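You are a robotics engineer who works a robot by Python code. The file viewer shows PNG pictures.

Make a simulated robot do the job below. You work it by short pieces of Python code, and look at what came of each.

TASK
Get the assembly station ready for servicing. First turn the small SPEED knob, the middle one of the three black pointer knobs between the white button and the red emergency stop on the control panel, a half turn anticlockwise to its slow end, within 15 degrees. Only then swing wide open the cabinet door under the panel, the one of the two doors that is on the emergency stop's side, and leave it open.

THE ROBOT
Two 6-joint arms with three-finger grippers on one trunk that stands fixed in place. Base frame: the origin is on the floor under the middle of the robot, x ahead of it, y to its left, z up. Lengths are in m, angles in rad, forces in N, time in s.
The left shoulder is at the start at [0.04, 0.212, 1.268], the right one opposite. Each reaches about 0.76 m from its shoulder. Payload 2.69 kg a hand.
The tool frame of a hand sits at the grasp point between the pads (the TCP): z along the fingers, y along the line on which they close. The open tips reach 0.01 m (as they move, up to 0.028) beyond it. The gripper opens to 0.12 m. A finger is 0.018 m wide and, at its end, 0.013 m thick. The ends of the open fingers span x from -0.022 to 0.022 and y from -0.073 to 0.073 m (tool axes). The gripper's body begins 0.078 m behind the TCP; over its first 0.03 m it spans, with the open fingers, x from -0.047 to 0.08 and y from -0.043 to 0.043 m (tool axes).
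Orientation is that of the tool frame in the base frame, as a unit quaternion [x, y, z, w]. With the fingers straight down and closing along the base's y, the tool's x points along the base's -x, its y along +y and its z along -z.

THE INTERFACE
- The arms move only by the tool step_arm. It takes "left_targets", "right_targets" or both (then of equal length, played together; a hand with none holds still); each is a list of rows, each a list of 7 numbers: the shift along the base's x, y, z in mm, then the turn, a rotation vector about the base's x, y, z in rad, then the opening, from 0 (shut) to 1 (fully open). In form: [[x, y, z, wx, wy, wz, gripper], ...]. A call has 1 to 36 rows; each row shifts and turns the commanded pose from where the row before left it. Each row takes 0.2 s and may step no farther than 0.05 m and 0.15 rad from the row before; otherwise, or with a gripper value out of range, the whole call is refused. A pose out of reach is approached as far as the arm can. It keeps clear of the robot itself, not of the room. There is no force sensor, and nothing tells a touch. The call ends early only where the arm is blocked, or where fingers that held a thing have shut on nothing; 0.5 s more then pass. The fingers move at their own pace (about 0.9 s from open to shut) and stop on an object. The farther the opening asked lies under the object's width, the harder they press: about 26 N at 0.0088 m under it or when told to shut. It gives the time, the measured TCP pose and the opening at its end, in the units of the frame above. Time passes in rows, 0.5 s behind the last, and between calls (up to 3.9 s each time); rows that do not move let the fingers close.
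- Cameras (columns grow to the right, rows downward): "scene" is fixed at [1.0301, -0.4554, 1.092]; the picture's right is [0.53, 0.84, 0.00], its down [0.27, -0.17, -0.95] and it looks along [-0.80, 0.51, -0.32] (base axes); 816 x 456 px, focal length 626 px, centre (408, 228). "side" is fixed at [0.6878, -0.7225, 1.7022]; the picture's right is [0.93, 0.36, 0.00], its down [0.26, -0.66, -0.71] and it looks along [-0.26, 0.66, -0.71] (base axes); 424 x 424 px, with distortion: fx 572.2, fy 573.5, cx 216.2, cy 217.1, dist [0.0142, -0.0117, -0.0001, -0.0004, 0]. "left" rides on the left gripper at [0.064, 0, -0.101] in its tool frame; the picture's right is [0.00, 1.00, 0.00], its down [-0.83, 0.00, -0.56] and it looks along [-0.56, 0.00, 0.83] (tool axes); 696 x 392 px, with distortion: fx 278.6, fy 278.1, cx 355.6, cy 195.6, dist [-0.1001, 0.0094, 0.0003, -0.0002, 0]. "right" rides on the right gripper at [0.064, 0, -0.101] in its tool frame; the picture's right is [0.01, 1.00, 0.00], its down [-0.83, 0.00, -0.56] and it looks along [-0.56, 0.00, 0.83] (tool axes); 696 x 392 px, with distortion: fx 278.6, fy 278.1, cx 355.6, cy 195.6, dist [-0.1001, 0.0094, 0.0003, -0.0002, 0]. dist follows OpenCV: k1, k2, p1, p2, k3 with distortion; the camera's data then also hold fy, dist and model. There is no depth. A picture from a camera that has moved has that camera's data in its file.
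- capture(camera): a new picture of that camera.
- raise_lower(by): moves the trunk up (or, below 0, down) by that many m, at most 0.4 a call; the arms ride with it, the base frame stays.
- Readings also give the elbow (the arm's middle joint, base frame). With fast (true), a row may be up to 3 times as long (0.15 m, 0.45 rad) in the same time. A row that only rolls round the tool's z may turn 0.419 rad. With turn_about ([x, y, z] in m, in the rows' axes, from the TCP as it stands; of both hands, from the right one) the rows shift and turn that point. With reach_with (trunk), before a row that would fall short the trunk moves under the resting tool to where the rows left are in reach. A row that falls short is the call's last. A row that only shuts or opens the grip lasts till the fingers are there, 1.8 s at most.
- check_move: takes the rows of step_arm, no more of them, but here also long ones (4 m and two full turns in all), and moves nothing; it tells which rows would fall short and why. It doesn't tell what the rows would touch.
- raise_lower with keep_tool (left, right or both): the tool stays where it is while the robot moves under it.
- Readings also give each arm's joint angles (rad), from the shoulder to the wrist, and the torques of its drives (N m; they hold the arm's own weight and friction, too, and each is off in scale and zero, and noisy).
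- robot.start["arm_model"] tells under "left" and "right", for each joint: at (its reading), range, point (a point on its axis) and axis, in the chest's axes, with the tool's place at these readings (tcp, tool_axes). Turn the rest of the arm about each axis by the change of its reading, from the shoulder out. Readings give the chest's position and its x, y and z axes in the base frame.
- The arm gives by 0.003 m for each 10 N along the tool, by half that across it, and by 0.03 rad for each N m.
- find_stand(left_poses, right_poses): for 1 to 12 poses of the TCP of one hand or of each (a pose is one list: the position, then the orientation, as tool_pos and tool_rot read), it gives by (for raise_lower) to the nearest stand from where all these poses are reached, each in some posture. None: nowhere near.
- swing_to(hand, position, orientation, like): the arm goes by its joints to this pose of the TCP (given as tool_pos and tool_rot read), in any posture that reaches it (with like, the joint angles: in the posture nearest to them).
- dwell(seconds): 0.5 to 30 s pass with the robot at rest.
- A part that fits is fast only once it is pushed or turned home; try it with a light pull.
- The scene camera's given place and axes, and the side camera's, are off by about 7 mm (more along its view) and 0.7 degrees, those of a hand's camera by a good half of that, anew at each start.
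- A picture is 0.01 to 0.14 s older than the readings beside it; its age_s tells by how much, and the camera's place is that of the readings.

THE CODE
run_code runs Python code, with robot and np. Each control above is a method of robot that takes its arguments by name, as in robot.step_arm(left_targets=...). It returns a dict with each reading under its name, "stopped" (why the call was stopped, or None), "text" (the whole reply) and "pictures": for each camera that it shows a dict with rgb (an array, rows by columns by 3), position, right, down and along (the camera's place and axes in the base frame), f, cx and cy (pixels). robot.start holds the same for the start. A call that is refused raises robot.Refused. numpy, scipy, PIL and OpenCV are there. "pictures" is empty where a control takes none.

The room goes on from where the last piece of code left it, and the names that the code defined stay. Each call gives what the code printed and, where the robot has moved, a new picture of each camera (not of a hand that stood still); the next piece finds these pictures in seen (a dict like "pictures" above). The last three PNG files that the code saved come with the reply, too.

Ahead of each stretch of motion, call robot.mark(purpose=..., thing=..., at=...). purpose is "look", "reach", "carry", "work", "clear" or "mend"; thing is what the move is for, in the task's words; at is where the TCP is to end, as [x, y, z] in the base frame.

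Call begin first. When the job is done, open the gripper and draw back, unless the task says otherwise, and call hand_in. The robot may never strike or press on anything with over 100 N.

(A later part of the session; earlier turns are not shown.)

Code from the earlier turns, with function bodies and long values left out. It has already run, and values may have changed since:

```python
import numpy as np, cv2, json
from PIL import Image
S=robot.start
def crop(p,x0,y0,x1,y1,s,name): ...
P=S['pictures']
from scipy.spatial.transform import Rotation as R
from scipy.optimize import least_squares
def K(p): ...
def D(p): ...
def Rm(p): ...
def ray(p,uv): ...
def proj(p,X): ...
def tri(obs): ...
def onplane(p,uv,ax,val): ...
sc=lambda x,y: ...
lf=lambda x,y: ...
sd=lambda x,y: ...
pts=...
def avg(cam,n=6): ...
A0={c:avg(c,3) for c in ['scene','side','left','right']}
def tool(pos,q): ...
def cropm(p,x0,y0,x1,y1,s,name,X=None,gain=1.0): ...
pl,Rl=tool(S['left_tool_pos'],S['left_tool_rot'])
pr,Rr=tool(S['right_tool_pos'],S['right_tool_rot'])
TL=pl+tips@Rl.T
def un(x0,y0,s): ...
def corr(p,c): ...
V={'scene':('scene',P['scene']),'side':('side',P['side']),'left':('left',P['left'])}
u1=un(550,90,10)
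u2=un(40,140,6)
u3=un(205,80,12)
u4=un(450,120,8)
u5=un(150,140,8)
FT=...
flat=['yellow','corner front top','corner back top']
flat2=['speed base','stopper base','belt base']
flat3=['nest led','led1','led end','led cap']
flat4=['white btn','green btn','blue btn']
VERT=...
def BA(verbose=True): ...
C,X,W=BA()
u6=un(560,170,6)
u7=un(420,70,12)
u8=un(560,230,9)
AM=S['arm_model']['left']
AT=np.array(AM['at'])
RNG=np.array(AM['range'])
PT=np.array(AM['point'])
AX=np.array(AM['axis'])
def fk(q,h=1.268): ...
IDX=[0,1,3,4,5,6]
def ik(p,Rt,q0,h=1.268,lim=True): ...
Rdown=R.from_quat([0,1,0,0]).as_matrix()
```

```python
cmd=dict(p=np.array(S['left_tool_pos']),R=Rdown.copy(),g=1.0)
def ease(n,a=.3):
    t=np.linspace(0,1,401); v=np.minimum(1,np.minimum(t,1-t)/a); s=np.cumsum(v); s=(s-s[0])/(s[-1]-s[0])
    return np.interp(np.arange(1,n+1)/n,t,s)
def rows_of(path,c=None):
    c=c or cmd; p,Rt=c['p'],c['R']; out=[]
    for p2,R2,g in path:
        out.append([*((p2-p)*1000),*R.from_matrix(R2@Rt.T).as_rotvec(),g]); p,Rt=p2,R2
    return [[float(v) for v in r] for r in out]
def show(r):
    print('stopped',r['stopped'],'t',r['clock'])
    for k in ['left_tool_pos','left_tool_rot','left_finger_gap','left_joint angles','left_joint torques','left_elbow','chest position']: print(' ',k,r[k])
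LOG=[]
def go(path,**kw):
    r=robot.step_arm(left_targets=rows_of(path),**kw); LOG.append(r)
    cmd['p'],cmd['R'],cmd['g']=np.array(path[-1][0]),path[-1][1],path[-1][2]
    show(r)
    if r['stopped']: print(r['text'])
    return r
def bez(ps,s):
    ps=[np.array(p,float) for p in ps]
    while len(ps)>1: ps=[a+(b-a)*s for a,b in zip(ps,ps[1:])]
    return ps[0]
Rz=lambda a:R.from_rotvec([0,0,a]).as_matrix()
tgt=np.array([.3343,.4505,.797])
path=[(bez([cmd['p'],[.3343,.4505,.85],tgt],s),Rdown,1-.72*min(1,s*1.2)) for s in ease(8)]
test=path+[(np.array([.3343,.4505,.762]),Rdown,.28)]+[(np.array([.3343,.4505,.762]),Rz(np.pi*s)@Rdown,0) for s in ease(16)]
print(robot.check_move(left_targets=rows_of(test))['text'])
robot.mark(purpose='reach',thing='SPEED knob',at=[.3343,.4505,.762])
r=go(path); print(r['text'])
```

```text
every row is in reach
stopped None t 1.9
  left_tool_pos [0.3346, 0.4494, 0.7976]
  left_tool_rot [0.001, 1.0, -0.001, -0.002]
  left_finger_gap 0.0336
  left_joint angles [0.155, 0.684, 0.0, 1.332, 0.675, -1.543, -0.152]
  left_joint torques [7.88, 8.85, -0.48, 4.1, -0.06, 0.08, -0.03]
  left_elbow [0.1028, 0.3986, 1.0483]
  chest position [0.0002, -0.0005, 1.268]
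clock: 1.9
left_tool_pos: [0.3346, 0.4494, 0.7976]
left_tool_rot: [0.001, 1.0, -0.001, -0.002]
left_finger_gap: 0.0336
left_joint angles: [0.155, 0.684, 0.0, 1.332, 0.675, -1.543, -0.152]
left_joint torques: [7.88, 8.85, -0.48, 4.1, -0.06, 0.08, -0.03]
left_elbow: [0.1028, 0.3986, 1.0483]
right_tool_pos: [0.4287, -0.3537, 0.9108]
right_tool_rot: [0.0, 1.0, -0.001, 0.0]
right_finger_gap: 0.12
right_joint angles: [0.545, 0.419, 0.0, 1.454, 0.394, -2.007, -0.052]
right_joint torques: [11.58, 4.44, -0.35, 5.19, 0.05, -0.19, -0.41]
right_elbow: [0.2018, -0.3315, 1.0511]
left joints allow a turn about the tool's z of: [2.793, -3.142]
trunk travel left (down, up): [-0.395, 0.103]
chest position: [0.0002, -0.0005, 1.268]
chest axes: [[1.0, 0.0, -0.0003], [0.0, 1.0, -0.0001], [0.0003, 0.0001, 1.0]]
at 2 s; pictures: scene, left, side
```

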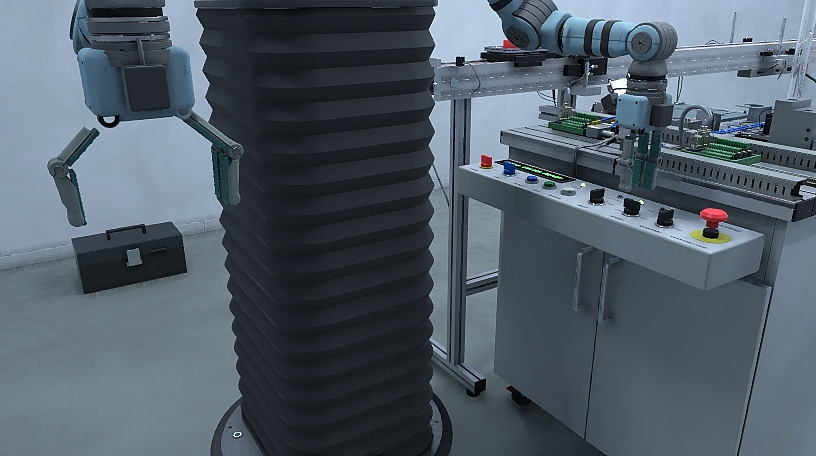

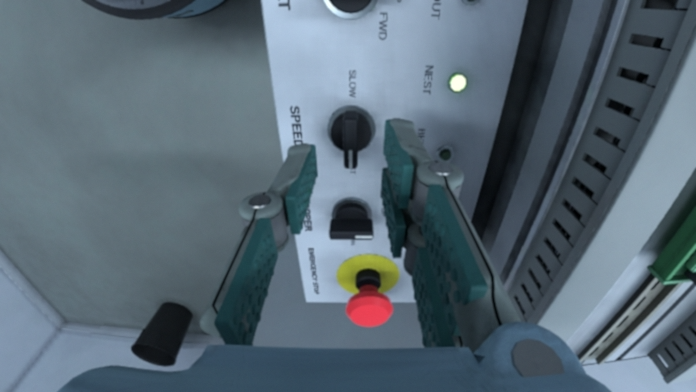

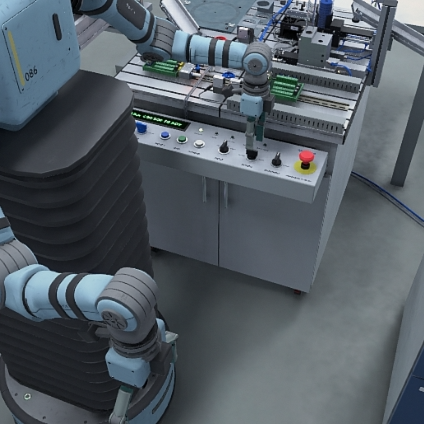

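```python
P1=dict(seen)
Wl=corr(P1['left'],C['left']);Ws=corr(P1['scene'],C['scene'])
p1,R1=tool(r['left_tool_pos'],r['left_tool_rot'])
def tipsat(p,Rt,gap,z): return p+np.array([[x,-gap/2,z] for x in(-.009,.009)]+[[x,gap/2,z] for x in(-.022,-.004,.004,.022)])@Rt.T
kc=np.array([.3343,.4505])
def circ(c,r_,z,n=16): return np.array([[c[0]+r_*np.cos(a),c[1]+r_*np.sin(a),z] for a in np.linspace(0,2*np.pi,n,endpoint=False)])
blade=np.array([[kc[0]+a,kc[1]+b,.747] for a in(-.0155,.0155) for b in(-.004,.004)])
M=np.vstack([tipsat(p1,R1,.0345,.028),circ(kc,.0155,.722),blade])
cropm(Wl,280,60,480,270,5,'a.png',M,1.6)
cropm(Ws,605,165,675,225,14,'b.png',M,1.8)
cropm(Wl,315,95,390,180,12,'c.png',None,2.0);
```

```text
at 2 s; pictures: a.png, b.png, c.png
```

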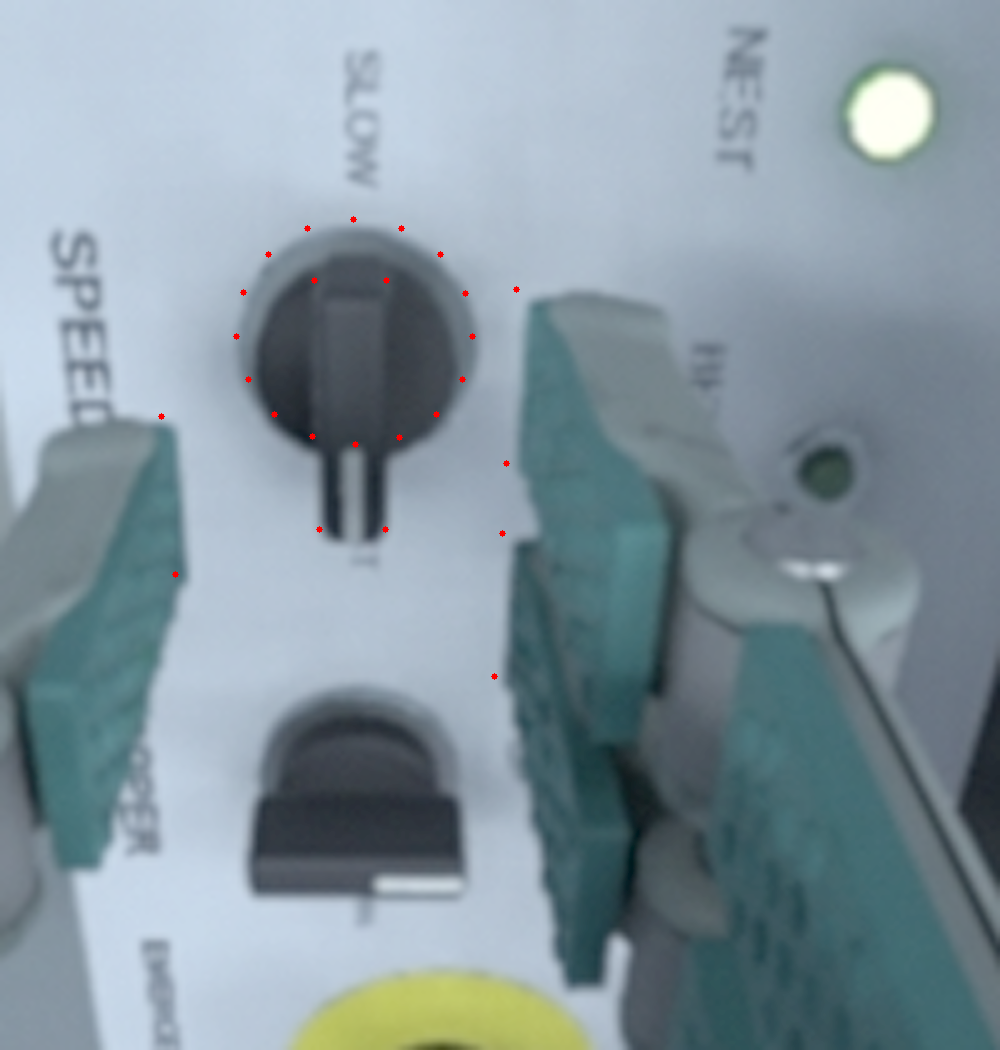

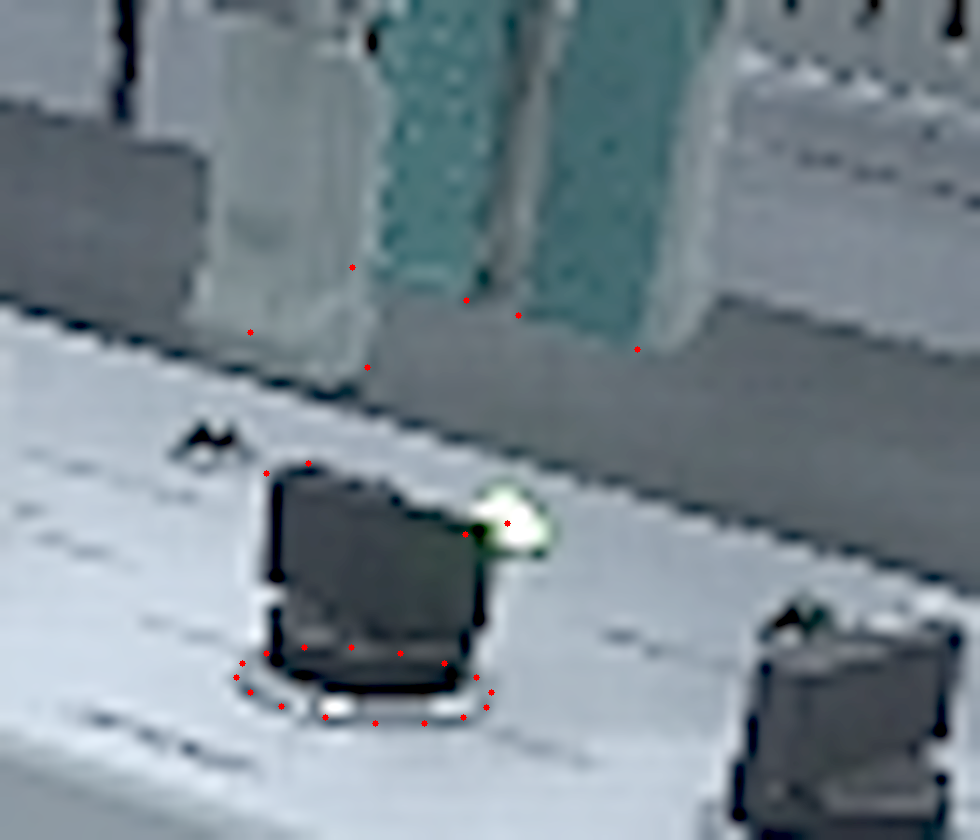

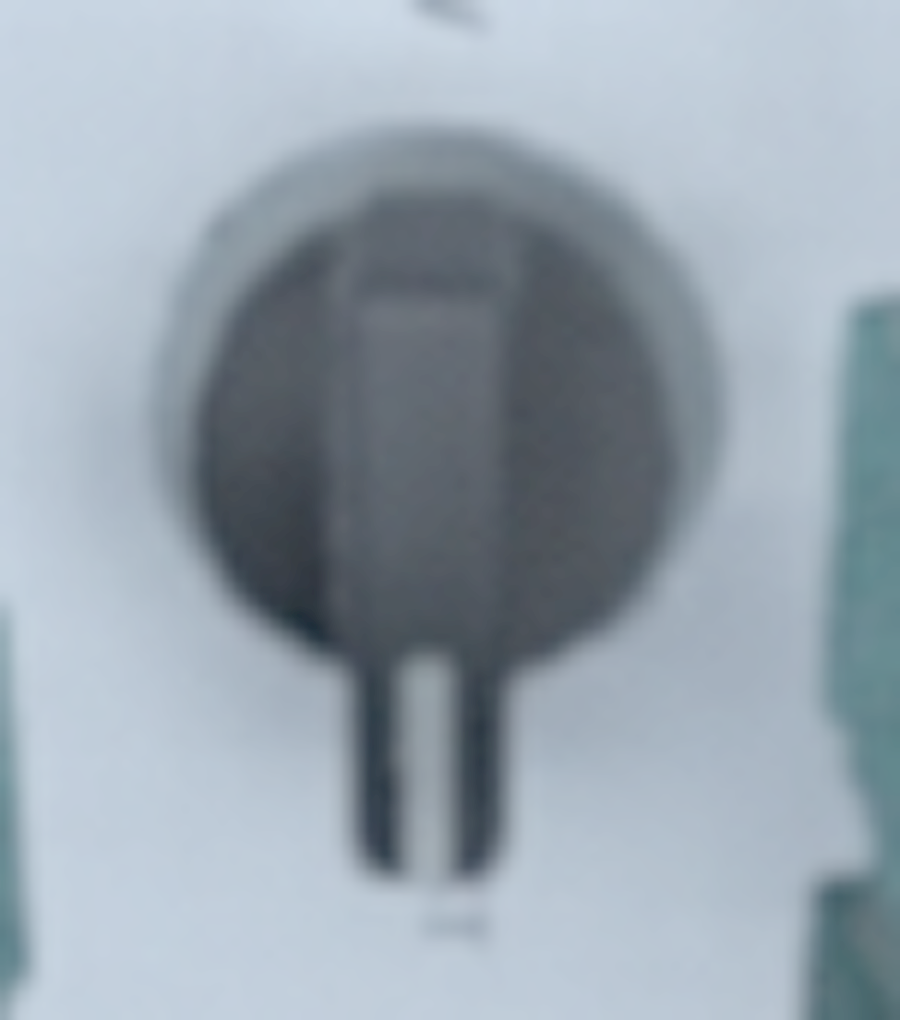

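```python
for pp,RR,p in((pl,Rl,P['left']),(p1,R1,P1['left'])): print(RR.T@(p['position']-pp), (Rm(p)@RR).ravel())
V['l1']=('left',P1['left'])
ua=un(280,60,5);ub=un(605,165,14);uc=un(315,95,12)
pts['nest led']['l1']=ua(889,113);pts['led end']['l1']=ua(826,470)
pts['speed base']['l1']=uc(438,400)
pts['tip']=dict(left=u7(452,755),l1=uc(427,880),scene=ub(492,530)+(1.,))
pts['mark in']=dict(left=u7(482,595),l1=uc(425,652))
pts['tail']=dict(l1=uc(430,297),scene=ub(295,468)+(1.,))
pts['estop top']['l1']=(369.3,310,1.5)
pts['corner front top']['l1']=(304.5,301.5,1.)
C,X,W=BA()
for tx,s,uv in[(.022,1,ua(529,300)),(.004,1,ua(518,472)),(-.004,1,ua(513,541)),(-.022,1,ua(505,685)),(.009,-1,ua(175,426)),(-.009,-1,ua(187,580))]:
    o,d=ray(W['l1'],uv);o=R1.T@(o-p1);d=R1.T@d;print(tx,s,o+d*(.0275-o[2])/d[2])
```

```text
[ 0.0647 -0.0011 -0.1021] [-0.0044  1.      0.0005 -0.8311 -0.0034 -0.5561 -0.5561 -0.0028  0.8311]
[ 0.0637 -0.     -0.1016] [-0.0036  1.     -0.0012 -0.8313 -0.0037 -0.5558 -0.5558 -0.0009  0.8313]
cost 20.056264258026907 104 [ 0.0009 -0.0005]
scene [ 0.0042  0.0053  0.0095  0.0182  0.008  -0.0055]
side [-0.0021 -0.0014  0.0018 -0.0041 -0.0022  0.004 ]
left [ 0.0041 -0.0012  0.0007  0.0054 -0.0037  0.0047]
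estop top [0.4802 0.4653 0.7618] [0.0011 0.0008 0.0018] [[0.1, 0.1], [0.1, -0.5], [-0.1, 0.3], [-0.1, 2.0]]
yellow [0.4805 0.466  0.7212] [0.0011 0.001  0.0018] [[-0.1, 0.2], [0.0, 0.1], [-0.2, -0.2]]
speed base [0.3344 0.4505 0.7241] [0.0006 0.0005 0.0018] [[-0.5, 0.5], [1.0, 0.1], [-0.0, 0.4], [-0.5, 0.1]]
stopper base [0.4042 0.4507 0.7239] [0.001  0.0009 0.0018] [[-0.4, 0.2], [0.2, 0.4], [-0.4, 0.0]]
belt base [0.2562 0.4495 0.7244] [0.0008 0.0009 0.002 ] [[0.1, 0.1], [-0.0, -0.2], [0.4, 0.2]]
nest led [0.3043 0.5153 0.7246] [0.0006 0.0007 0.002 ] [[-0.3, 0.3], [0.1, 0.2], [0.4, 0.2], [0.0, -0.2]]
corner front top [0.5235 0.4011 0.7207] [0.0012 0.0009 0.0017] [[0.4, -0.7], [-1.0, 0.2], [-0.3, -0.2], [1.0, -0.6]]
corner back top [0.5212 0.5493 0.7211] [0.0018 0.0031 0.002 ] [[0.1, -0.2], [-0.2, 0.3]]
corner front bot [0.5238 0.4035 0.6589] [0.0024 0.0041 0.0029] [[-0.1, 0.0], [0.1, -0.1]]
white btn [0.1805 0.451  0.7273] [0.0027 0.0032 0.0024] [[0.1, -0.0], [-0.1, 0.1]]
green btn [0.1274 0.4518 0.7276] [0.0029 0.0033 0.0024] [[0.1, 0.6], [-0.2, -0.2]]
blue btn [0.0747 0.4528 0.7274] [0.0031 0.0034 0.0024] [[0.1, 0.2], [-0.2, -0.0]]
led1 [0.16   0.5142 0.7243] [0.0025 0.0031 0.0021] [[-0.2, 0.2], [0.3, -0.3]]
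handleR bot [0.2392 0.5189 0.4393] [0.0039 0.0054 0.0046] [[0.1, -0.1], [-0.1, 0.1]]
handleL bot [0.1646 0.5215 0.436 ] [0.0043 0.0056 0.0047] [[-0.0, 0.0], [0.0, -0.0]]
split bot [0.2038 0.5513 0.1045] [0.0055 0.0076 0.008 ] [[0.0, -0.0], [-0.0, 0.0]]
door top hinge [0.5373 0.5663 0.6273] [0.0025 0.0052 0.0033] [[-0.1, 0.0], [0.1, -0.1]]
led end [0.3522 0.5154 0.7243] [0.0008 0.0008 0.0021] [[-0.0, 0.2], [0.2, -0.2], [-0.0, -0.2]]
led cap [0.2565 0.5149 0.7239] [0.0008 0.0011 0.0021] [[-0.2, -0.1], [0.5, -0.6]]
tip [0.3506 0.4506 0.7487] [0.0008 0.0004 0.002 ] [[-0.4, 0.3], [0.3, -0.2], [-0.0, -0.8]]
mark in [0.3376 0.4505 0.7497] [0.001  0.0004 0.0024] [[0.0, 0.2], [-0.0, -0.1]]
tail [0.3207 0.4509 0.7477] [0.0008 0.0004 0.0024] [[-0.0, -0.0], [0.3, -0.0]]
0.022 1 [0.0212 0.0185 0.0275]
0.004 1 [0.0032 0.0184 0.0275]
-0.004 1 [-0.0047  0.0183  0.0275]
-0.022 1 [-0.0228  0.0184  0.0275]
0.009 -1 [ 0.0082 -0.0159  0.0275]
-0.009 -1 [-0.0094 -0.016   0.0275]
at 2 s; pictures: none, as the robot has not moved
```

```python
a=cmd['p'].copy(); b=np.array([.3343,.4505,.7625])
path=[(a+(b-a)*s,Rdown,.28-.08*s) for s in ease(4)]+[(b,Rdown,0.)]
r=go(path); print([l for l in r['text'].split('\n') if 'allow' in l])
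pp=r['pictures']; print(pp.keys())
cropm(robot.capture(camera='scene')['pictures']['scene'],605,165,675,225,14,'b.png',None,1.8);
```

```text
stopped None t 3.8
  left_tool_pos [0.3356, 0.4496, 0.7633]
  left_tool_rot [0.001, 1.0, 0.0, -0.002]
  left_finger_gap 0.0086
  left_joint angles [0.182, 0.62, 0.0, 1.187, 0.611, -1.44, -0.223]
  left_joint torques [8.23, 6.99, -0.5, 4.3, 0.63, -0.12, -0.1]
  left_elbow [0.1085, 0.3831, 1.0378]
  chest position [0.0002, -0.0001, 1.268]
["left joints allow a turn about the tool's z of: [2.793, -3.142]"]
dict_keys([])
at 4 s; pictures: scene, left, side, b.png
```

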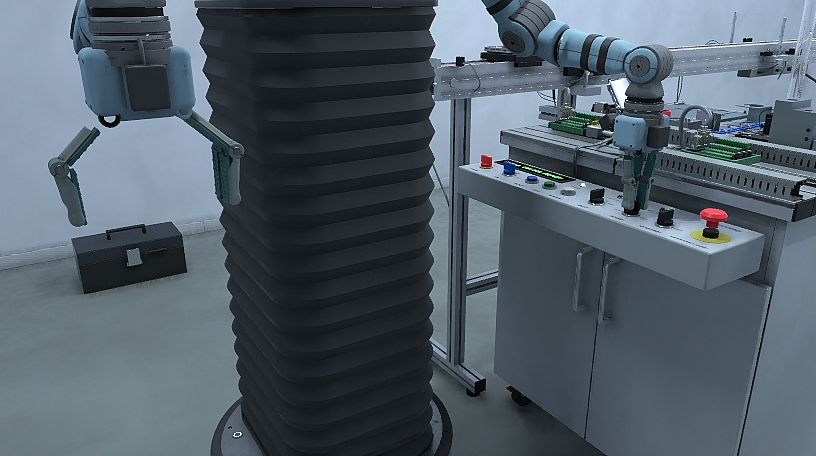

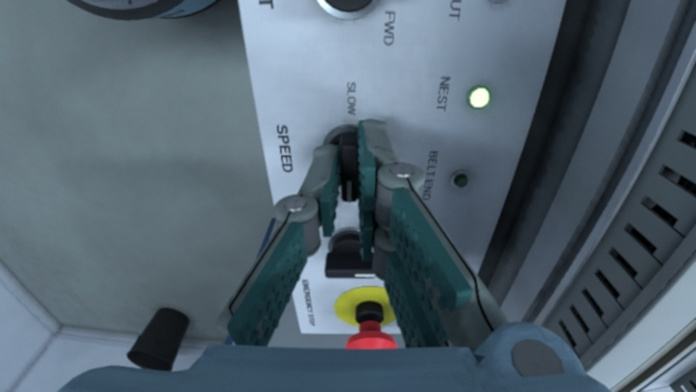

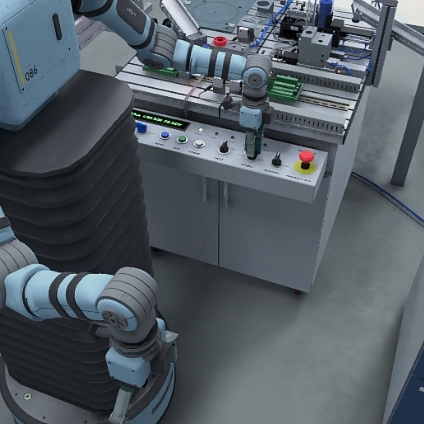

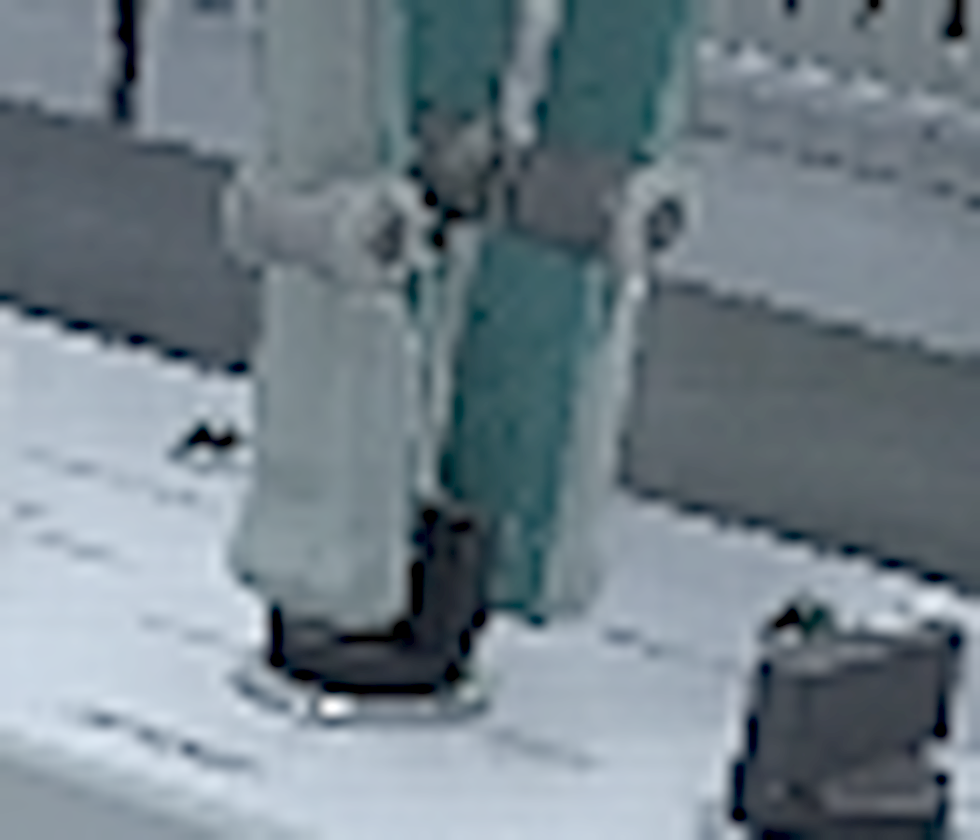

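```python
robot.mark(purpose='work',thing='SPEED knob',at=b.tolist())
path=[(b,Rz(np.radians(179)*s)@Rdown,0.) for s in ease(16,.25)]
r=go(path)
cropm(robot.capture(camera='left')['pictures']['left'],250,40,470,270,4,'a.png',None,1.8);
```

```text
stopped None t 7.3
  left_tool_pos [0.3357, 0.4501, 0.7636]
  left_tool_rot [1.0, -0.009, 0.002, 0.001]
  left_finger_gap 0.0086
  left_joint angles [0.178, 0.625, 0.0, 1.187, 0.623, -1.431, 2.902]
  left_joint torques [5.61, 9.42, -0.56, 2.65, -0.34, -0.8, 0.02]
  left_elbow [0.1104, 0.3833, 1.0389]
  chest position [0.0007, -0.0002, 1.2688]
at 7 s; pictures: scene, left, side, a.png
```

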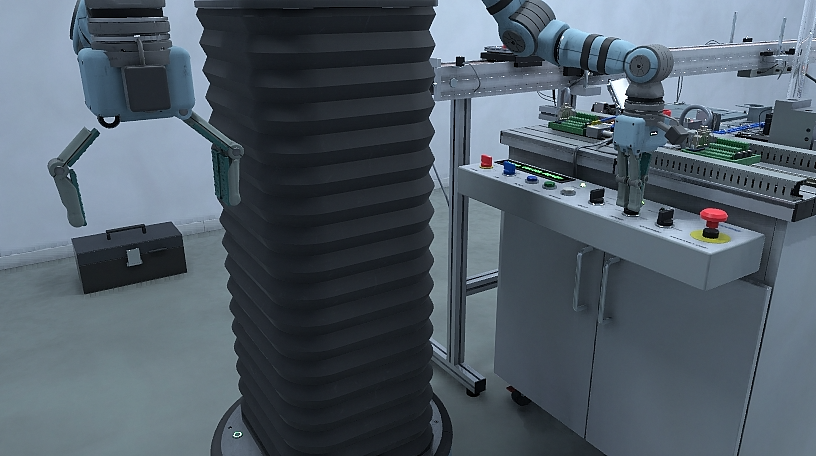

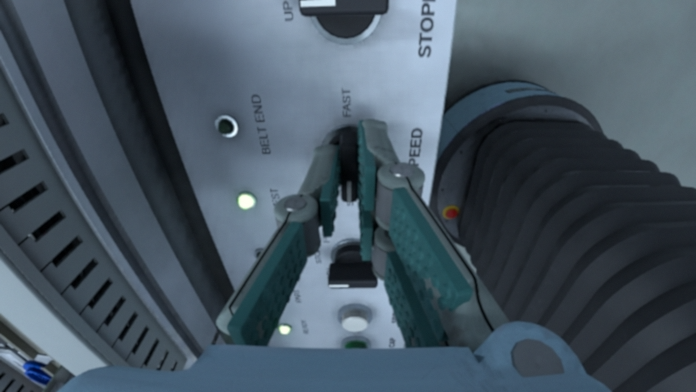

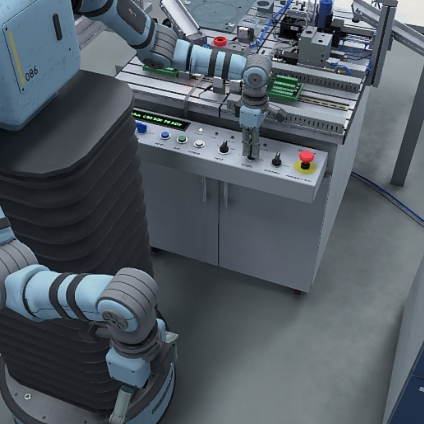

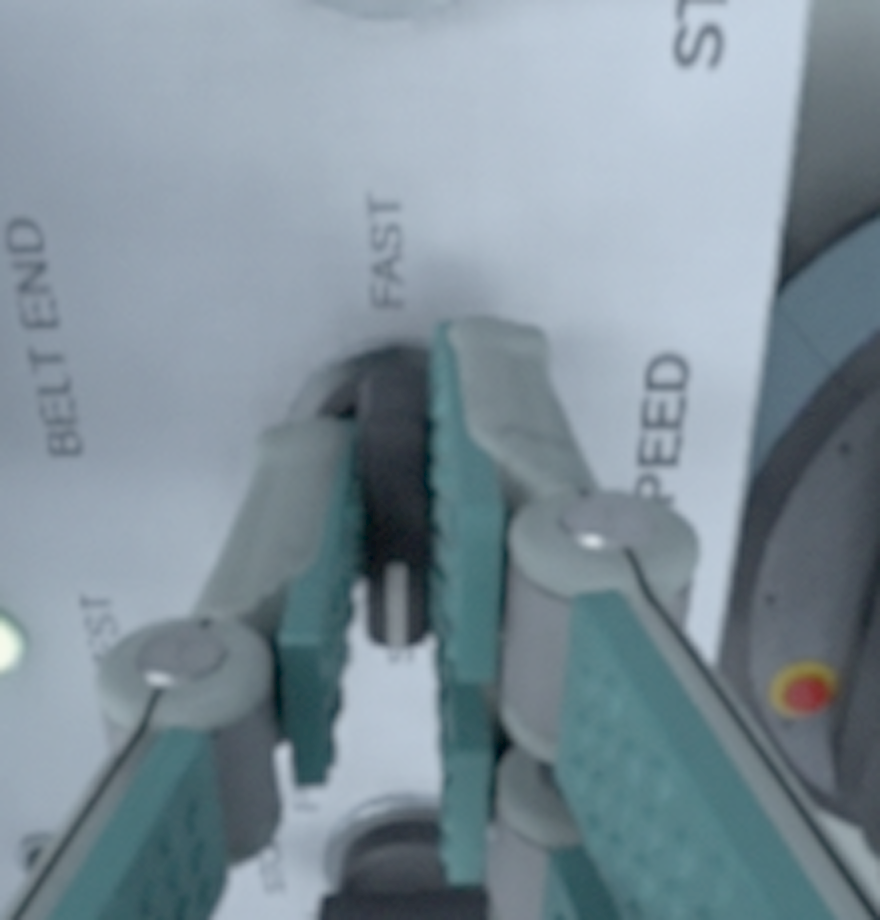

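```python
P3=dict(seen)
Ws=corr(P3['scene'],C['scene']);Wd=corr(P3['side'],C['side']);Wl=corr(P3['left'],C['left'])
for n,(w,uv) in dict(hinge_top_front=(Ws,sc(951,474)),hinge_top_back=(Ws,sc(964,472)),hinge_low_front=(Ws,sc(855,970)),hinge_low_back=(Ws,sc(865,970)),split_top=(Ws,sc(464,368)),split_bot=(Ws,sc(405,925)),left_bot=(Ws,sc(133,726)),left_top=(Ws,sc(156,245)),s_hinge_bot=(Wd,sd(757,771)),s_split_bot=(Wd,sd(394,663)),s_split_top=(Wd,sd(399,325))).items():
    print(n,[onplane(w,uv,1,y) for y in (.55,.555,.57)])
for uv in [sd(424,335),sd(424,425),sd(337,310),sd(338,400)]: print('handle side',onplane(Wd,uv,1,.52))
def draw(w,polys,s,name,gain=1.5):
    c=cropm(w,0,0,w['rgb'].shape[1],w['rgb'].shape[0],s,None,None,gain)
    for pl_ in polys:
        pl_=np.array(pl_,float); d=np.vstack([np.linspace(a,b,8) for a,b in zip(pl_,pl_[1:])])
        cv2.polylines(c,[((proj(w,d)+.5)*s-.5).astype(np.int32)],False,(255,0,0),1)
    Image.fromarray(c).save(name)
def rect(x0,x1,y0,y1,z): return [[x0,y0,z],[x1,y0,z],[x1,y1,z],[x0,y1,z],[x0,y0,z]]
polys=[rect(-.15,.15,-.15,.15,z) for z in (.3,.7,1.08)]+[[[.205,.552,.105],[.537,.552,.105],[.537,.552,.63],[.205,.552,.63],[.205,.552,.105]],[[.238,.52,.437],[.238,.52,.573]]]
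draw(Ws,polys,2,'a.png');draw(Wd,polys,3,'b.png');draw(Wl,polys[:2],2,'c.png',2)
```

```text
hinge_top_front [array([0.5417, 0.55  , 0.6328]), array([0.5393, 0.555 , 0.6305]), array([0.532 , 0.57  , 0.6237])]
hinge_top_back [array([0.5482, 0.55  , 0.6366]), array([0.5458, 0.555 , 0.6343]), array([0.5386, 0.57  , 0.6276])]
hinge_low_front [array([0.5455, 0.55  , 0.3009]), array([0.5431, 0.555 , 0.297 ]), array([0.5359, 0.57  , 0.2852])]
hinge_low_back [array([0.5512, 0.55  , 0.3049]), array([0.5488, 0.555 , 0.301 ]), array([0.5417, 0.57  , 0.2893])]
split_top [array([0.2043, 0.55  , 0.5805]), array([0.2002, 0.555 , 0.578 ]), array([0.1878, 0.57  , 0.5704])]
split_bot [array([0.2049, 0.55  , 0.1058]), array([0.2008, 0.555 , 0.1009]), array([0.1884, 0.57  , 0.0862])]
left_bot [array([-0.1311,  0.55  ,  0.1054]), array([-0.1369,  0.555 ,  0.1005]), array([-0.1543,  0.57  ,  0.0858])]
left_top [array([-0.1295,  0.55  ,  0.5787]), array([-0.1353,  0.555 ,  0.5762]), array([-0.1527,  0.57  ,  0.5686])]
s_hinge_bot [array([0.5445, 0.55  , 0.1081]), array([0.5439, 0.555 , 0.1019]), array([0.5423, 0.57  , 0.0831])]
s_split_bot [array([0.2044, 0.55  , 0.1062]), array([0.2025, 0.555 , 0.1   ]), array([0.1968, 0.57  , 0.0811])]
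s_split_top [array([0.2056, 0.55  , 0.5145]), array([0.2037, 0.555 , 0.5099]), array([0.1981, 0.57  , 0.4959])]
handle side [0.2375 0.52   0.539 ]
handle side [0.2391 0.52   0.4445]
handle side [0.1655 0.52   0.5414]
handle side [0.1653 0.52   0.4462]
at 7 s; pictures: a.png, b.png, c.png
```

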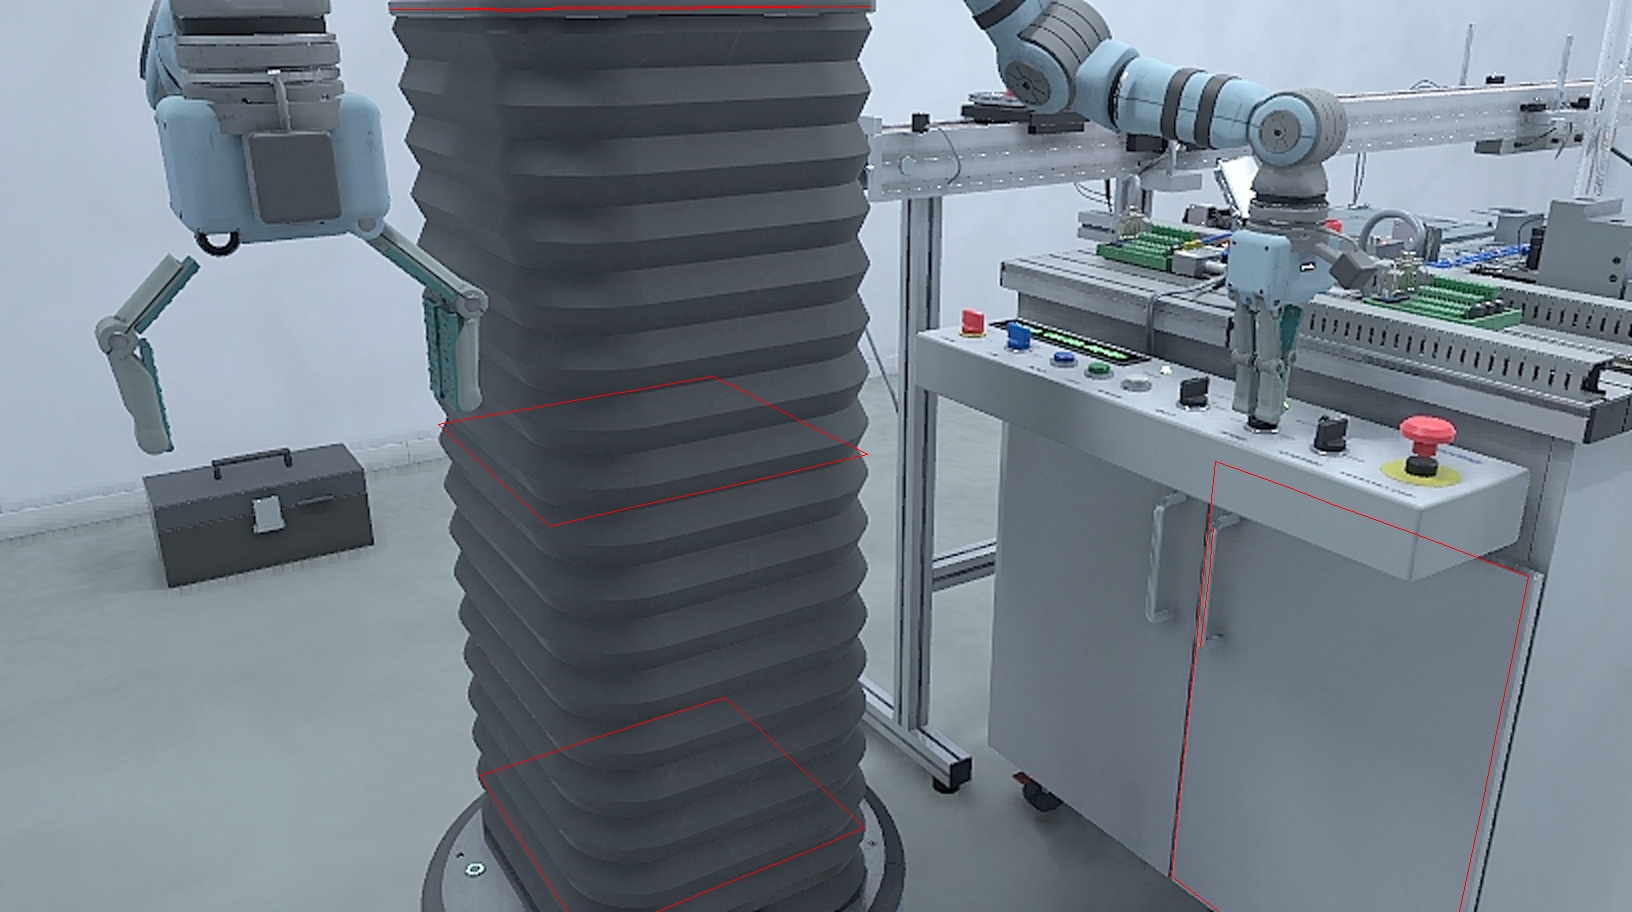

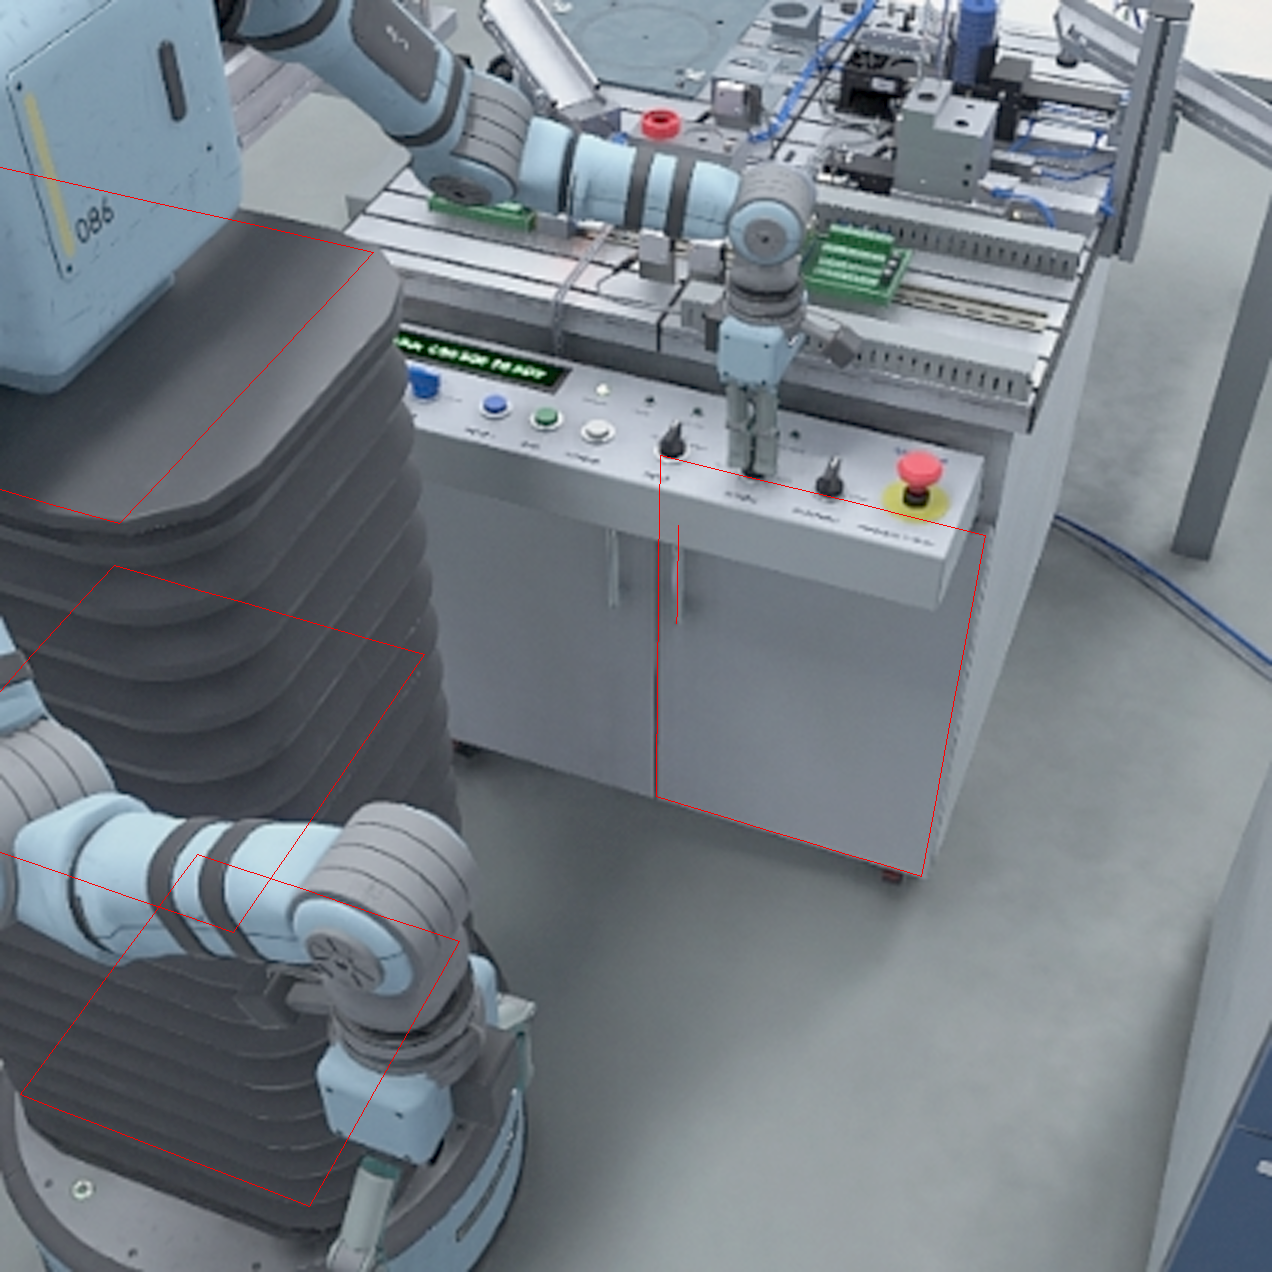

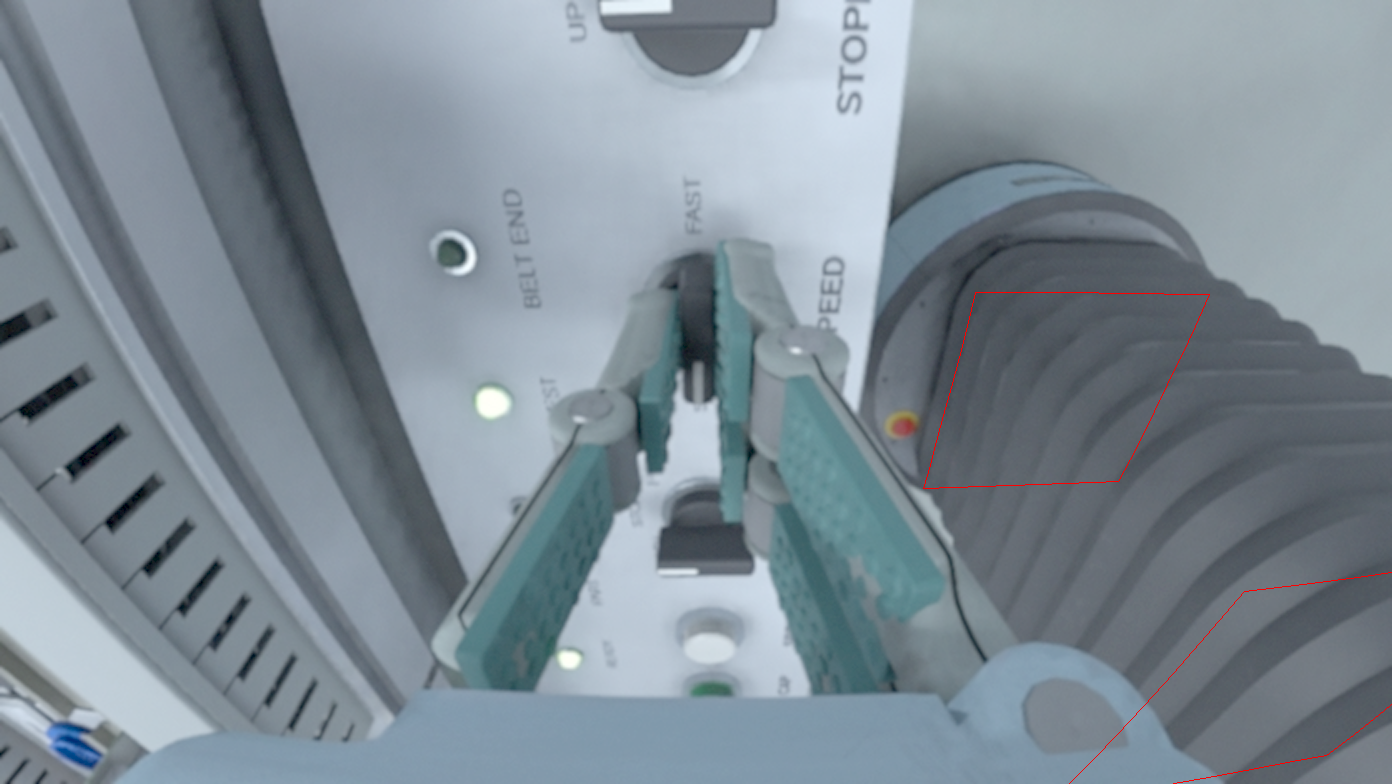

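```python
rad=np.radians
def ori(phi,beta):
    f,b_=rad(phi),rad(beta)
    z=np.array([np.cos(b_)*np.cos(f),np.cos(b_)*np.sin(f),-np.sin(b_)]);x=np.array([-np.sin(b_)*np.cos(f),-np.sin(b_)*np.sin(f),-np.cos(b_)])
    return np.c_[x,np.cross(z,x),z]
print(np.abs(ori(179,90)-cmd['R']).max())
HG=np.array([.538,.556,0]); HB=np.array([.238,.519,0])
def hpos(th,z): return HG+Rz(rad(th))@(HB-HG)+[0,0,z]
def boxpts(x0,x1,y0,y1,z0,z1,n=4): return np.array(np.meshgrid(np.linspace(x0,x1,n),np.linspace(y0,y1,n),np.linspace(z0,z1,n))).reshape(3,-1).T
def spheres(q,h,gap):
    p,Rt,J=fk(q,h)
    body=np.vstack([boxpts(-.065,.05,-.05,.05,-.14,-.078),boxpts(.05,.105,-.025,.025,-.14,-.085,3)])
    fing=np.vstack([boxpts(-.022,.022,gap/2,gap/2+.014,-.03,.028,3),boxpts(-.009,.009,-gap/2-.014,-gap/2,-.03,.028,3),boxpts(-.024,.024,0,max(.035,gap/2+.022),-.078,-.02,3),boxpts(-.011,.011,-max(.035,gap/2+.022),0,-.078,-.02,3)])
    o={}
    o['fing']=(p+fing@Rt.T,0.); o['body']=(p+body@Rt.T,0.)
    o['wrist']=(np.linspace(p-.17*Rt[:,2],J[5],3),.055)
    o['fore']=(np.linspace(J[3],J[5],8),.05); o['upper']=(np.linspace(J[1],J[3],8),.06)
    return o
def sdbox(Pn,lo,hi,rr=0):
    lo=np.array(lo)+[rr,rr,0];hi=np.array(hi)-[rr,rr,0];d=np.maximum(lo-Pn,Pn-hi)
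    dxy=np.linalg.norm(np.maximum(d[:,:2],0),axis=1)+np.minimum(d[:,:2].max(1),0)-rr
    e=np.c_[dxy,d[:,2]]
    return np.linalg.norm(np.maximum(e,0),axis=1)+np.minimum(e.max(1),0)
def clear(q,h,gap,th):
    sp=spheres(q,h,gap); out={}
    obs=dict(panel=lambda Pn:np.minimum(sdbox(Pn,[-.13,.401,.658],[.524,.56,.722]),sdbox(Pn,[-.1,.43,.7],[.5,.49,.75])),
      table=lambda Pn:np.minimum(sdbox(Pn,[-.15,.565,0],[.555,1.2,.82]),sdbox(Pn,[-.14,.551,.1],[.203,.57,.63])),
      col=lambda Pn:sdbox(Pn,[-.18,-.165,0],[.21,.165,h-.185],.06),
      door=lambda Pn:sdbox((Pn-HG)@Rz(rad(th))+HG,[.205,.551,.1],[.541,.567,.633]))
    for k,f in obs.items():
        v=[(round(float(f(Pn).min()-r_),3),n) for n,(Pn,r_) in sp.items()]; out[k]=min(v)
    return out
qn=np.array(r['left_joint angles'])
for h in (.88,.95,1.0):
  for beta in (10,20,30):
    q=np.array([0,.2,0,1.2,1.5,-1.5,1.]); print('h',h,'beta',beta)
    for th,phi in((0,90),(15,98),(30,110),(45,120),(55,115)):
        q,e=ik(hpos(th,.5),ori(phi,beta),q,h); print('  ',th,phi,q.round(2),round(e,3),clear(q,h,.01,th))
```

```text
2.220446049250313e-16
h 0.88 beta 10
   0 90 [-0.22  0.3   0.    1.64 -1.1  -1.56  1.72] 0.0 {'panel': (0.056, 'upper'), 'table': (0.015, 'fing'), 'col': (0.04, 'upper'), 'door': (0.001, 'fing')}
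   15 98 [-0.05  0.05  0.    1.54 -1.34 -1.69  1.68] 0.0 {'panel': (0.082, 'body'), 'table': (0.086, 'fing'), 'col': (-0.003, 'upper'), 'door': (-0.001, 'fing')}
   30 110 [ 0.25 -0.1   0.    1.15 -1.42 -1.92  1.82] 0.0 {'panel': (0.108, 'body'), 'table': (0.157, 'fing'), 'col': (-0.043, 'upper'), 'door': (-0.002, 'fing')}
   45 120 [ 0.8  -0.16  0.    0.21 -1.12 -2.    2.33] 0.009 {'panel': (0.136, 'body'), 'table': (0.212, 'fing'), 'col': (-0.004, 'upper'), 'door': (-0.008, 'fing')}
   55 115 [ 0.83 -0.22  0.    0.21 -1.19 -1.95  2.29] 0.029 {'panel': (0.154, 'fing'), 'table': (0.237, 'fing'), 'col': (-0.005, 'upper'), 'door': (-0.008, 'fing')}
h 0.88 beta 20
   0 90 [-0.25  0.38  0.    1.8  -0.85 -1.64  1.63] 0.0 {'panel': (0.033, 'upper'), 'table': (0.012, 'fing'), 'col': (0.054, 'upper'), 'door': (-0.002, 'fing')}
   15 98 [-0.07  0.09  0.    1.71 -1.14 -1.74  1.56] 0.0 {'panel': (0.067, 'body'), 'table': (0.084, 'fing'), 'col': (0.004, 'upper'), 'door': (-0.004, 'fing')}
   30 110 [ 0.21 -0.09  0.    1.37 -1.29 -1.92  1.69] 0.0 {'panel': (0.091, 'body'), 'table': (0.157, 'fing'), 'col': (-0.039, 'upper'), 'door': (-0.005, 'fing')}
   45 120 [ 0.73 -0.14  0.    0.46 -1.07 -2.01  2.2 ] 0.008 {'panel': (0.128, 'body'), 'table': (0.212, 'fing'), 'col': (-0.016, 'upper'), 'door': (-0.002, 'fing')}
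   55 115 [ 0.88 -0.21  0.    0.21 -1.06 -1.9   2.29] 0.01 {'panel': (0.15, 'body'), 'table': (0.24, 'fing'), 'col': (0.007, 'upper'), 'door': (-0.007, 'fing')}
h 0.88 beta 30
   0 90 [-0.27  0.51  0.    1.91 -0.56 -1.73  1.62] 0.0 {'panel': (-0.003, 'upper'), 'table': (0.011, 'fing'), 'col': (0.072, 'upper'), 'door': (-0.003, 'fing')}
   15 98 [-0.08  0.16  0.    1.85 -0.91 -1.83  1.49] 0.0 {'panel': (0.047, 'body'), 'table': (0.082, 'fing'), 'col': (0.017, 'upper'), 'door': (-0.005, 'fing')}
   30 110 [ 0.19 -0.05  0.    1.55 -1.13 -1.96  1.6 ] 0.0 {'panel': (0.076, 'body'), 'table': (0.158, 'fing'), 'col': (-0.029, 'upper'), 'door': (-0.006, 'fing')}
   45 120 [ 0.51 -0.14  0.    1.01 -1.09 -2.01  1.93] 0.014 {'panel': (0.114, 'body'), 'table': (0.211, 'fing'), 'col': (-0.042, 'upper'), 'door': (-0.006, 'fing')}
   55 115 [ 0.72 -0.19  0.    0.64 -1.04 -1.96  2.07] 0.0 {'panel': (0.138, 'body'), 'table': (0.242, 'fing'), 'col': (-0.024, 'upper'), 'door': (-0.008, 'fing')}
h 0.95 beta 10
   0 90 [-0.12  0.23  0.    1.24 -1.19 -1.43  1.99] 0.0 {'panel': (0.062, 'upper'), 'table': (0.015, 'fing'), 'col': (0.028, 'upper'), 'door': (0.001, 'fing')}
   15 98 [ 0.04  0.04  0.    1.12 -1.32 -1.61  1.99] 0.0 {'panel': (0.082, 'body'), 'table': (0.086, 'fing'), 'col': (-0.005, 'upper'), 'door': (-0.001, 'fing')}
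   30 110 [ 0.46 -0.08  0.    0.48 -1.25 -1.81  2.29] 0.0 {'panel': (0.108, 'body'), 'table': (0.157, 'fing'), 'col': (-0.031, 'upper'), 'door': (-0.002, 'fing')}
   45 120 [ 0.71 -0.15  0.    0.21 -1.09 -1.85  2.42] 0.041 {'panel': (0.121, 'body'), 'table': (0.208, 'fing'), 'col': (-0.02, 'upper'), 'door': (-0.008, 'fing')}
   55 115 [ 0.74 -0.21  0.    0.21 -1.16 -1.79  2.37] 0.059 {'panel': (0.141, 'fing'), 'table': (0.234, 'fing'), 'col': (-0.024, 'upper'), 'door': (-0.008, 'fing')}
h 0.95 beta 20
   0 90 [-0.18  0.29  0.    1.46 -0.94 -1.44  1.83] 0.0 {'panel': (0.045, 'upper'), 'table': (0.012, 'fing'), 'col': (0.038, 'upper'), 'door': (-0.002, 'fing')}
   15 98 [-0.02  0.07  0.    1.36 -1.13 -1.61  1.83] 0.0 {'panel': (0.067, 'body'), 'table': (0.084, 'fing'), 'col': (0.001, 'upper'), 'door': (-0.004, 'fing')}
   30 110 [ 0.29 -0.07  0.    0.95 -1.18 -1.8   2.02] 0.0 {'panel': (0.091, 'body'), 'table': (0.157, 'fing'), 'col': (-0.034, 'upper'), 'door': (-0.005, 'fing')}
   45 120 [ 0.75 -0.14  0.    0.21 -0.98 -1.8   2.42] 0.02 {'panel': (0.115, 'body'), 'table': (0.211, 'fing'), 'col': (-0.011, 'upper'), 'door': (-0.007, 'fing')}
   55 115 [ 0.78 -0.2   0.    0.21 -1.04 -1.74  2.37] 0.038 {'panel': (0.138, 'body'), 'table': (0.237, 'fing'), 'col': (-0.013, 'upper'), 'door': (-0.008, 'fing')}
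h 0.95 beta 30
   0 90 [-0.22  0.38  0.    1.61 -0.67 -1.49  1.74] 0.0 {'panel': (0.02, 'upper'), 'table': (0.011, 'fing'), 'col': (0.054, 'upper'), 'door': (-0.003, 'fing')}
   15 98 [-0.06  0.13  0.    1.55 -0.91 -1.65  1.71] 0.0 {'panel': (0.047, 'body'), 'table': (0.082, 'fing'), 'col': (0.011, 'upper'), 'door': (-0.005, 'fing')}
   30 110 [ 0.21 -0.04  0.    1.22 -1.03 -1.81  1.88] 0.0 {'panel': (0.076, 'body'), 'table': (0.158, 'fing'), 'col': (-0.026, 'upper'), 'door': (-0.006, 'fing')}
   45 120 [ 0.73 -0.11  0.    0.32 -0.88 -1.78  2.35] 0.0 {'panel': (0.109, 'body'), 'table': (0.213, 'fing'), 'col': (-0.01, 'upper'), 'door': (-0.007, 'fing')}
   55 115 [ 0.82 -0.17  0.    0.21 -0.92 -1.69  2.36] 0.018 {'panel': (0.13, 'body'), 'table': (0.24, 'fing'), 'col': (-0.003, 'upper'), 'door': (-0.007, 'fing')}
h 1.0 beta 10
   0 90 [ 0.03  0.19  0.    0.82 -1.3  -1.33  2.26] 0.0 {'panel': (0.07, 'body'), 'table': (0.015, 'fing'), 'col': (0.021, 'upper'), 'door': (0.001, 'fing')}
   15 98 [ 0.22  0.03  0.    0.61 -1.33 -1.53  2.32] 0.0 {'panel': (0.082, 'body'), 'table': (0.086, 'fing'), 'col': (-0.007, 'upper'), 'door': (-0.001, 'fing')}
   30 110 [ 0.53 -0.08  0.    0.21 -1.2  -1.65  2.48] 0.023 {'panel': (0.092, 'body'), 'table': (0.156, 'fing'), 'col': (-0.025, 'upper'), 'door': (-0.008, 'fing')}
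   45 120 [ 0.65 -0.15  0.    0.21 -1.07 -1.72  2.47] 0.065 {'panel': (0.11, 'body'), 'table': (0.206, 'fing'), 'col': (-0.028, 'upper'), 'door': (-0.007, 'fing')}
   55 115 [ 0.68 -0.2   0.    0.21 -1.14 -1.67  2.42] 0.081 {'panel': (0.131, 'fing'), 'table': (0.232, 'fing'), 'col': (-0.033, 'upper'), 'door': (-0.008, 'fing')}
h 1.0 beta 20
   0 90 [-0.08  0.24  0.    1.14 -1.04 -1.31  2.02] 0.0 {'panel': (0.049, 'body'), 'table': (0.012, 'fing'), 'col': (0.03, 'upper'), 'door': (-0.002, 'fing')}
   15 98 [ 0.07  0.06  0.    1.02 -1.15 -1.5   2.06] 0.0 {'panel': (0.067, 'body'), 'table': (0.084, 'fing'), 'col': (-0.001, 'upper'), 'door': (-0.004, 'fing')}
   30 110 [ 0.56 -0.06  0.    0.21 -1.09 -1.6   2.45] 0.002 {'panel': (0.09, 'body'), 'table': (0.157, 'fing'), 'col': (-0.019, 'upper'), 'door': (-0.005, 'fing')}
   45 120 [ 0.68 -0.13  0.    0.21 -0.96 -1.67  2.47] 0.043 {'panel': (0.104, 'body'), 'table': (0.209, 'fing'), 'col': (-0.02, 'upper'), 'door': (-0.008, 'fing')}
   55 115 [ 0.72 -0.19  0.    0.21 -1.03 -1.62  2.42] 0.06 {'panel': (0.128, 'body'), 'table': (0.235, 'fing'), 'col': (-0.025, 'upper'), 'door': (-0.008, 'fing')}
h 1.0 beta 30
   0 90 [-0.15  0.32  0.    1.34 -0.76 -1.33  1.86] 0.0 {'panel': (0.024, 'wrist'), 'table': (0.011, 'fing'), 'col': (0.042, 'upper'), 'door': (-0.003, 'fing')}
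   15 98 [-0.01  0.11  0.    1.27 -0.93 -1.51  1.89] 0.0 {'panel': (0.047, 'body'), 'table': (0.082, 'fing'), 'col': (0.007, 'upper'), 'door': (-0.005, 'fing')}
   30 110 [ 0.3  -0.04  0.    0.87 -0.98 -1.67  2.1 ] 0.0 {'panel': (0.076, 'body'), 'table': (0.158, 'fing'), 'col': (-0.024, 'upper'), 'door': (-0.006, 'fing')}
   45 120 [ 0.71 -0.11  0.    0.21 -0.86 -1.61  2.45] 0.022 {'panel': (0.098, 'body'), 'table': (0.212, 'fing'), 'col': (-0.011, 'upper'), 'door': (-0.004, 'fing')}
   55 115 [ 0.75 -0.16  0.    0.21 -0.92 -1.56  2.41] 0.039 {'panel': (0.121, 'body'), 'table': (0.239, 'fing'), 'col': (-0.015, 'upper'), 'door': (-0.008, 'fing')}
at 7 s; pictures: none, as the robot has not moved
```

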